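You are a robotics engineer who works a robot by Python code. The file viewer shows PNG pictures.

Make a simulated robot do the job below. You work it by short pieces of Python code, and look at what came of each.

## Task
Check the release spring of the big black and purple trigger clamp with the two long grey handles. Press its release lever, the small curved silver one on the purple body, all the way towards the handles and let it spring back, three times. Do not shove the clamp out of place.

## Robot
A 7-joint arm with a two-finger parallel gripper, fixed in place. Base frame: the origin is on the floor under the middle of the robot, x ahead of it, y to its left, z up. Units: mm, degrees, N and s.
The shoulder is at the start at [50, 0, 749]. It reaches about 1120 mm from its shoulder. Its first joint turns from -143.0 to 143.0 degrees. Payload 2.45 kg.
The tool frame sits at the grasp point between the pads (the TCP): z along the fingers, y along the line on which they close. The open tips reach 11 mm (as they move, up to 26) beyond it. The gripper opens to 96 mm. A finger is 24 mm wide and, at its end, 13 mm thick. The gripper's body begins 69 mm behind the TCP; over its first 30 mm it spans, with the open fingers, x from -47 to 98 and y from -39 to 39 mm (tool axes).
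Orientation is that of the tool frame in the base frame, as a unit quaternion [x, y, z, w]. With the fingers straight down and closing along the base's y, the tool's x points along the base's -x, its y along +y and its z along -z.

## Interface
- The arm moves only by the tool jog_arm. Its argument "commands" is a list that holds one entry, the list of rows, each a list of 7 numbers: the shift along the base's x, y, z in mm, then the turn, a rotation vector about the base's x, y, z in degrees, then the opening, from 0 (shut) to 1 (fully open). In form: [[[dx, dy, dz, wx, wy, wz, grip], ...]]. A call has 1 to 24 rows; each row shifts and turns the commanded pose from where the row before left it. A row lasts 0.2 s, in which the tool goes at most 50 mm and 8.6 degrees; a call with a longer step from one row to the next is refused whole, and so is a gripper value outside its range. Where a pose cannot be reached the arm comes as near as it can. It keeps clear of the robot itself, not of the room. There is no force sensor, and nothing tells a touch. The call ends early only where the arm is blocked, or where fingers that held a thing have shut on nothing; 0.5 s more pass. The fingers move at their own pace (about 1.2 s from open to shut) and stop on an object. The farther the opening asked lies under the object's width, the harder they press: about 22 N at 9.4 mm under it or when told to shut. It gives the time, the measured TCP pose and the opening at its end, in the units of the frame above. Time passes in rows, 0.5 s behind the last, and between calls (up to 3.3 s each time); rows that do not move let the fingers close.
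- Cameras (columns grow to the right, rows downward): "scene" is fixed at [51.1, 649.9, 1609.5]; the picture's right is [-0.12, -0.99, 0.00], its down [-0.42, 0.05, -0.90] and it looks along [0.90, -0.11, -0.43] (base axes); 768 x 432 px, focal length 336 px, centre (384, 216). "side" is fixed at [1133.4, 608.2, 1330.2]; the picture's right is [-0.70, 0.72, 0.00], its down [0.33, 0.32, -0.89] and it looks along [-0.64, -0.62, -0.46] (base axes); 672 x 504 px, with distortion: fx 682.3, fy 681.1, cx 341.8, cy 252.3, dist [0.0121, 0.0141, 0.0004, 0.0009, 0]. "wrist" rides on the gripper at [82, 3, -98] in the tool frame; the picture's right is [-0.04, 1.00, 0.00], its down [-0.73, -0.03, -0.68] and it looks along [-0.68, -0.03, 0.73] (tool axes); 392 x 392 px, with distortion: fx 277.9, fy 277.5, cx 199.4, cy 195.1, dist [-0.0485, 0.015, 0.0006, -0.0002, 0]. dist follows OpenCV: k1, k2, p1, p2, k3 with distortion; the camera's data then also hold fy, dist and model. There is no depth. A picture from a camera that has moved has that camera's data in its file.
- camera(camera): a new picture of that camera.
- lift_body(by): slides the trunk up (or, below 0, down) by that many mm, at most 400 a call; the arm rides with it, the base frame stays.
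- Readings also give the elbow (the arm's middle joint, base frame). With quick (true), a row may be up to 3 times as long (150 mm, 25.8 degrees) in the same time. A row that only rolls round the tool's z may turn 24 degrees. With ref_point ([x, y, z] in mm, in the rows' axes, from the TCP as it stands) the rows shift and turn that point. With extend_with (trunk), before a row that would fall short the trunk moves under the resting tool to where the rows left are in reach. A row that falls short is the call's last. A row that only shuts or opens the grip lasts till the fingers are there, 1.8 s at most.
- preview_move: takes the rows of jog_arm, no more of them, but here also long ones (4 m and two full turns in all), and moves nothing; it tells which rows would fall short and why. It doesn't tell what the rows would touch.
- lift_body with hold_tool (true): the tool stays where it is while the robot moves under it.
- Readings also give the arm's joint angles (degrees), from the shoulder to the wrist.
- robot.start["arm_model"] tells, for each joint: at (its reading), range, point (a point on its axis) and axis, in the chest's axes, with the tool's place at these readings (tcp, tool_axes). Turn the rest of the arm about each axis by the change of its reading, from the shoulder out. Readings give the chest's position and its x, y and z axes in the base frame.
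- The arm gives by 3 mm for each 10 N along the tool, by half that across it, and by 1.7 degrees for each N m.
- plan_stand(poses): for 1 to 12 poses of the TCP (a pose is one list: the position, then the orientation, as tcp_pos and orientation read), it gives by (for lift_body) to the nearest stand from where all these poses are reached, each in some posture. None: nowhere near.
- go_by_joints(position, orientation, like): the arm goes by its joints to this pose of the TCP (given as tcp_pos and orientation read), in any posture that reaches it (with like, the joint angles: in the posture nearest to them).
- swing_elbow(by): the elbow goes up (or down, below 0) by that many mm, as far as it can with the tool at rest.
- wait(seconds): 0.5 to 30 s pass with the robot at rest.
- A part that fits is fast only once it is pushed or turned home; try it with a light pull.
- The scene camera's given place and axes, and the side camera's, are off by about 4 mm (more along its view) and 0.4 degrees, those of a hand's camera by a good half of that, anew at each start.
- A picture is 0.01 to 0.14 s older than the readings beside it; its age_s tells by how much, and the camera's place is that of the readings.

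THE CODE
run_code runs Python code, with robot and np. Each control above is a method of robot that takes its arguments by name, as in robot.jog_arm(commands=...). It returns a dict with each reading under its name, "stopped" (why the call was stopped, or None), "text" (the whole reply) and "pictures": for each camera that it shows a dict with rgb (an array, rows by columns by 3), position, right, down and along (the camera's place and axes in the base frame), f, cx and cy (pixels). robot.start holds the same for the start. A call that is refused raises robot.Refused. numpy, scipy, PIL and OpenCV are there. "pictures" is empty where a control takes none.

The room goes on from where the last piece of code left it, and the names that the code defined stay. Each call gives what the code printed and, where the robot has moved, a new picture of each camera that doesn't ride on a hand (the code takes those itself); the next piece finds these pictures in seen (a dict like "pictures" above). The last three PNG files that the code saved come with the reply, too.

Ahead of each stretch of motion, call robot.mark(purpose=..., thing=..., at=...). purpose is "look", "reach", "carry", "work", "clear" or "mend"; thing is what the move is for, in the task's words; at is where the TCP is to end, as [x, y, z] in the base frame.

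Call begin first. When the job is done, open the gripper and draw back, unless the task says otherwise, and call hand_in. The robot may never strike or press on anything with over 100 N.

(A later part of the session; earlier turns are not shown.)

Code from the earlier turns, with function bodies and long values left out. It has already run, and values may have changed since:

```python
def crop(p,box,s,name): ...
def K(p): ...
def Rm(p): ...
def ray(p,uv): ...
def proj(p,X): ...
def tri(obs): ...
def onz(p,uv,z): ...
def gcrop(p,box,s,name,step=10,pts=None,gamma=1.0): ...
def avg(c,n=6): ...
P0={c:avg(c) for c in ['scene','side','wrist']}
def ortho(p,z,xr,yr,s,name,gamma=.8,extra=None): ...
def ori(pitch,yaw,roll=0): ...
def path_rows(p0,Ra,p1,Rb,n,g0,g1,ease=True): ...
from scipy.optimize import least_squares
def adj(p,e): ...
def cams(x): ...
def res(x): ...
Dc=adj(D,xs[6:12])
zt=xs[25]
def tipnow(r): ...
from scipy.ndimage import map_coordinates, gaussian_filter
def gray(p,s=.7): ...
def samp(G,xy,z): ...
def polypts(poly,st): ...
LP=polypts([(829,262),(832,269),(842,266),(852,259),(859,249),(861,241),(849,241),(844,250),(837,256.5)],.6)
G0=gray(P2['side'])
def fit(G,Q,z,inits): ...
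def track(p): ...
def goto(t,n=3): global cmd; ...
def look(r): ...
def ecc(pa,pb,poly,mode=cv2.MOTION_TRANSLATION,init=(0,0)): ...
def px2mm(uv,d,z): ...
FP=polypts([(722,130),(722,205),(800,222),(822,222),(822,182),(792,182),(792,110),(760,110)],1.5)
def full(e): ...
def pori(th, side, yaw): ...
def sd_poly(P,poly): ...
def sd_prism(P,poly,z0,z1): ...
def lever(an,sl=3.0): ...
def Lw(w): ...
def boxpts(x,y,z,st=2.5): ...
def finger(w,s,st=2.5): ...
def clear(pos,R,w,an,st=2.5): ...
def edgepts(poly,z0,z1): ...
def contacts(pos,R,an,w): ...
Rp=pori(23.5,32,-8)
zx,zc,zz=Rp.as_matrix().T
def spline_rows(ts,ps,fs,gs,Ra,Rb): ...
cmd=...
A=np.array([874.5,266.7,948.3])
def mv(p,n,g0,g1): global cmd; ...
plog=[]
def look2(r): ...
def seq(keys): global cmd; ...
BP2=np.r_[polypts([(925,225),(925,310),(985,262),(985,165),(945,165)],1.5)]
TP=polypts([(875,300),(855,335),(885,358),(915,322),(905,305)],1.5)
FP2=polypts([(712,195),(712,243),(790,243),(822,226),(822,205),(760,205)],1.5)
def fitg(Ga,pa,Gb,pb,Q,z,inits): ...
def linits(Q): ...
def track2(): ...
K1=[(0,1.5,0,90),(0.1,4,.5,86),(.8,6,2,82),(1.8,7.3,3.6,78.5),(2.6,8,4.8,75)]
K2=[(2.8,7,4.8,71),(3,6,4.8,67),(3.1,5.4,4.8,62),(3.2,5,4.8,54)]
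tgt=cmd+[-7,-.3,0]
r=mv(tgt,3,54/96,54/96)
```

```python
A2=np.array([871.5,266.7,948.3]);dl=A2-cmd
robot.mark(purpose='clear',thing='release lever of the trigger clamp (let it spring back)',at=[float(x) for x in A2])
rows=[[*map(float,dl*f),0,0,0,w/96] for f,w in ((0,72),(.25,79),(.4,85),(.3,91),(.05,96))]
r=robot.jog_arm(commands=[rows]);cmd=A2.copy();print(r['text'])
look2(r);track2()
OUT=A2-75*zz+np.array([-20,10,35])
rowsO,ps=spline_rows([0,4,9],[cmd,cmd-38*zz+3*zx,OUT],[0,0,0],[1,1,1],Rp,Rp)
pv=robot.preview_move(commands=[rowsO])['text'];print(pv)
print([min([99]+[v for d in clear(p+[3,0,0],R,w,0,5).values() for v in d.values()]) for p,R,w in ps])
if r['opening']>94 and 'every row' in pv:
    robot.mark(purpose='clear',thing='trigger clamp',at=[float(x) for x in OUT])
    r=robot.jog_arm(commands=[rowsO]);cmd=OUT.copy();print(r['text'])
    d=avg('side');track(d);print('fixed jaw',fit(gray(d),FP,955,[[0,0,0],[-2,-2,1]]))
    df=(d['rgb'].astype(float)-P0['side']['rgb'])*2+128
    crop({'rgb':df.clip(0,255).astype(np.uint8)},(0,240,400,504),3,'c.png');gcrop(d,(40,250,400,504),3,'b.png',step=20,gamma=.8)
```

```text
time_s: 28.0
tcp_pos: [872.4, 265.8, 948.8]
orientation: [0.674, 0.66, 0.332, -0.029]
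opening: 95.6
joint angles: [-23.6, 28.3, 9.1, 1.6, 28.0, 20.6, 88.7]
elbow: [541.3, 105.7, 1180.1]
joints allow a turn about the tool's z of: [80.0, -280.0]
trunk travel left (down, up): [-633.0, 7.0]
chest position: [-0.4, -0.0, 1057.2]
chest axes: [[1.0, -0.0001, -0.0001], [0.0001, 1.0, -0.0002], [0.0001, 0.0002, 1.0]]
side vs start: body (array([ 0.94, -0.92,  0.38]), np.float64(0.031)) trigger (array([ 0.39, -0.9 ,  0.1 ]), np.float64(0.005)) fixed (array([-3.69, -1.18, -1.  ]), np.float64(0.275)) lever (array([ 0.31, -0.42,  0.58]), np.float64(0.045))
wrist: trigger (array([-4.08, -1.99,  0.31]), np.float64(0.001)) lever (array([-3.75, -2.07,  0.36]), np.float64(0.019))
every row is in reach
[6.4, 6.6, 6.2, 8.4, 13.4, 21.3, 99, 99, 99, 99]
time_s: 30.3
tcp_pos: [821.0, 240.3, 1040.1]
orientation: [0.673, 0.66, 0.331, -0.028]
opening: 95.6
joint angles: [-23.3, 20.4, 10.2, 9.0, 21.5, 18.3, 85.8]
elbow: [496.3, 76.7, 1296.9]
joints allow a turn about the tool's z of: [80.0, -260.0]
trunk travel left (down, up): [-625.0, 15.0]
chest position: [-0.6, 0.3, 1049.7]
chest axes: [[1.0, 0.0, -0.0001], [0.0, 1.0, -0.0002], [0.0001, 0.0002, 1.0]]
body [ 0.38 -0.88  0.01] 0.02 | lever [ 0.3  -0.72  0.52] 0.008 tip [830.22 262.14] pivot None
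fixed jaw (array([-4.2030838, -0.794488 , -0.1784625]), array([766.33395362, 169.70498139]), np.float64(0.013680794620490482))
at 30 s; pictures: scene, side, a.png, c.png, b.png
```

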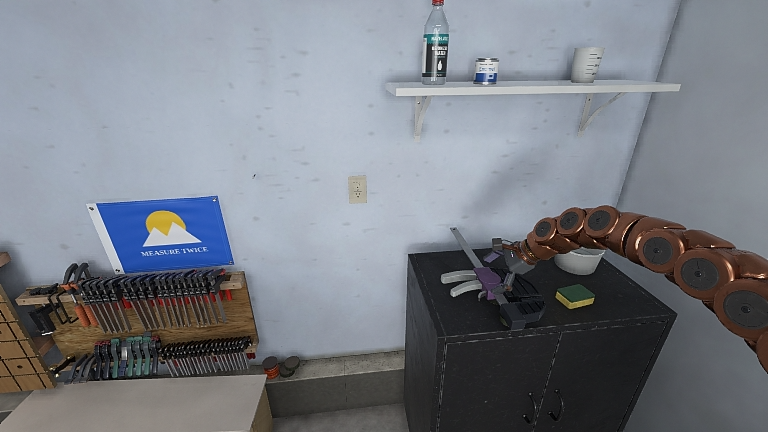

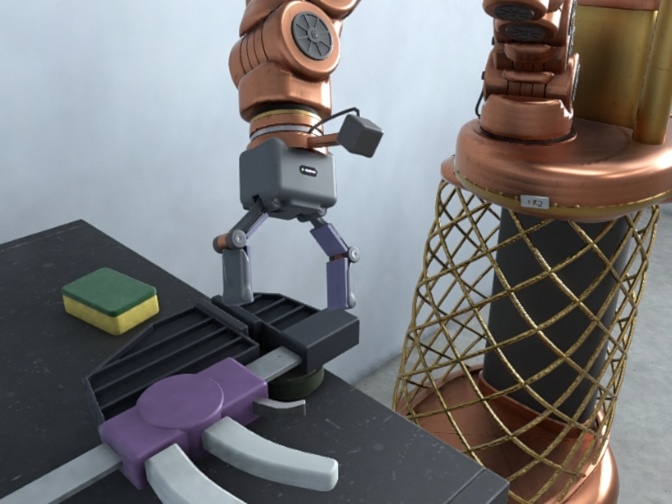

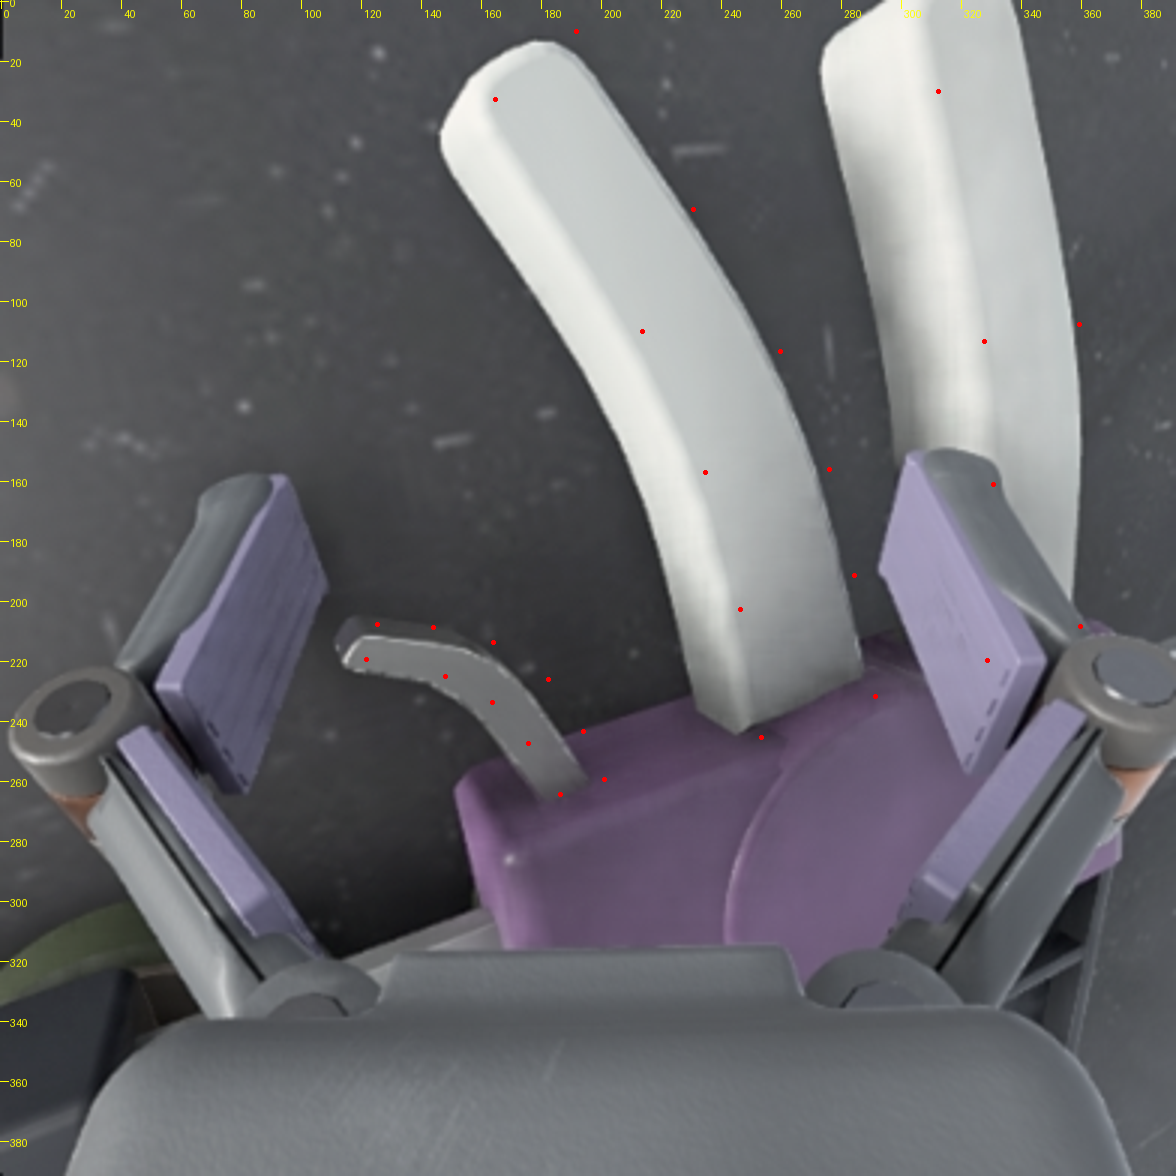

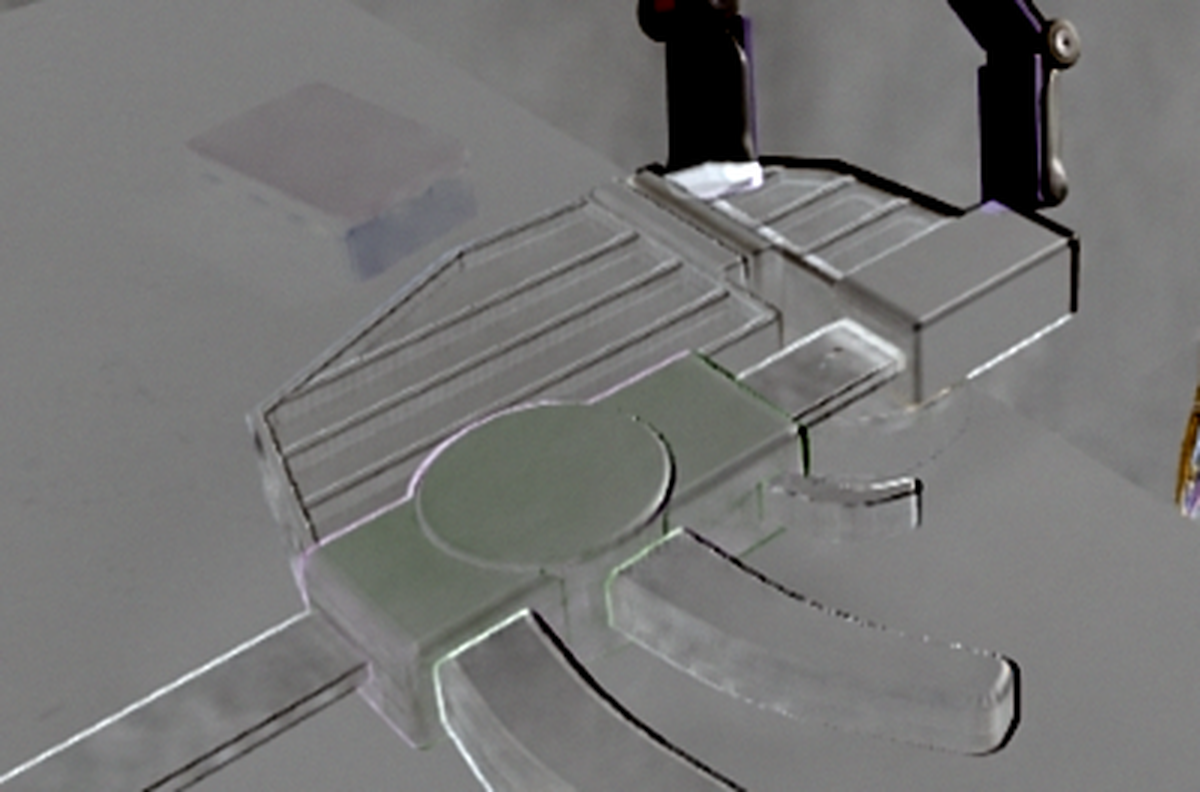

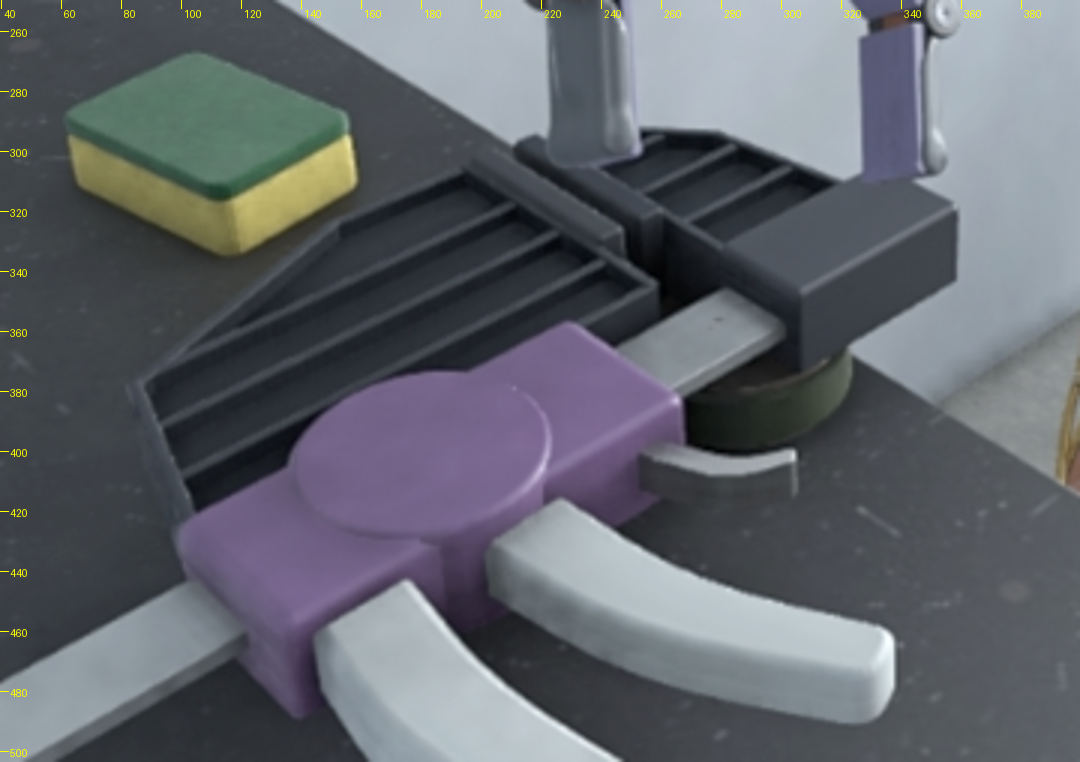

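```python
tgt=cmd+np.array([-45,-10,50]);rows=path_rows(cmd,Rp,tgt,Rp,4,1,1)
pv=robot.preview_move(commands=[rows])['text'];print(pv)
if 'every row' in pv:
    robot.mark(purpose='clear',thing='trigger clamp',at=[float(x) for x in tgt])
    r=mv(tgt,4,1,1)
d=avg('side');track(d);print('fixed jaw',fit(gray(d),FP,955,[[0,0,0],[-4,-1,0]])[0])
```

```text
every row is in reach
31.5 [775.1, 231.7, 1092.2] [ 775.9  230.9 1091.6] 95.6 None
body [ 0.37 -0.89  0.  ] 0.016 | lever [ 0.29 -0.75  0.51] 0.01 tip [830.22 262.11] pivot None
fixed jaw [-4.14148682 -0.98326606 -0.13618985]
at 32 s; pictures: scene, side
```

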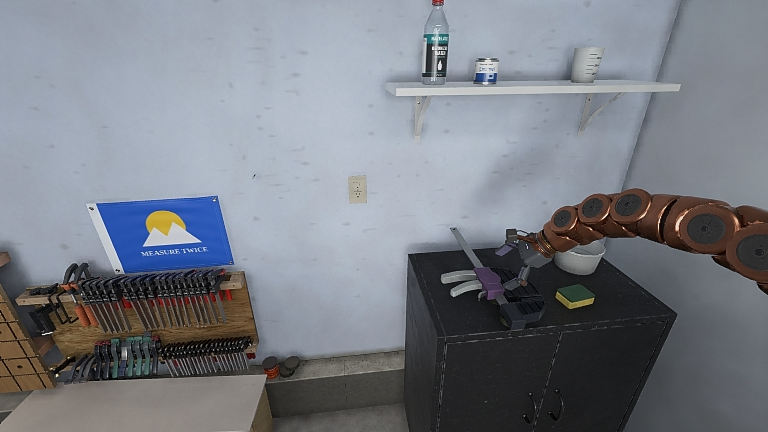

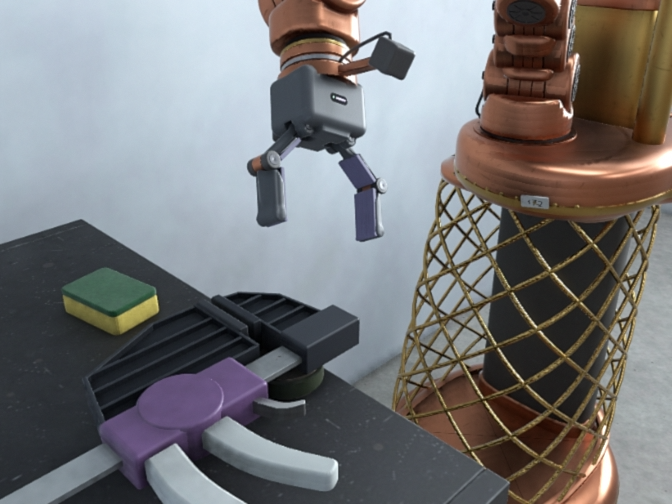

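Request:
hand_in()

```text
Handed in.
```

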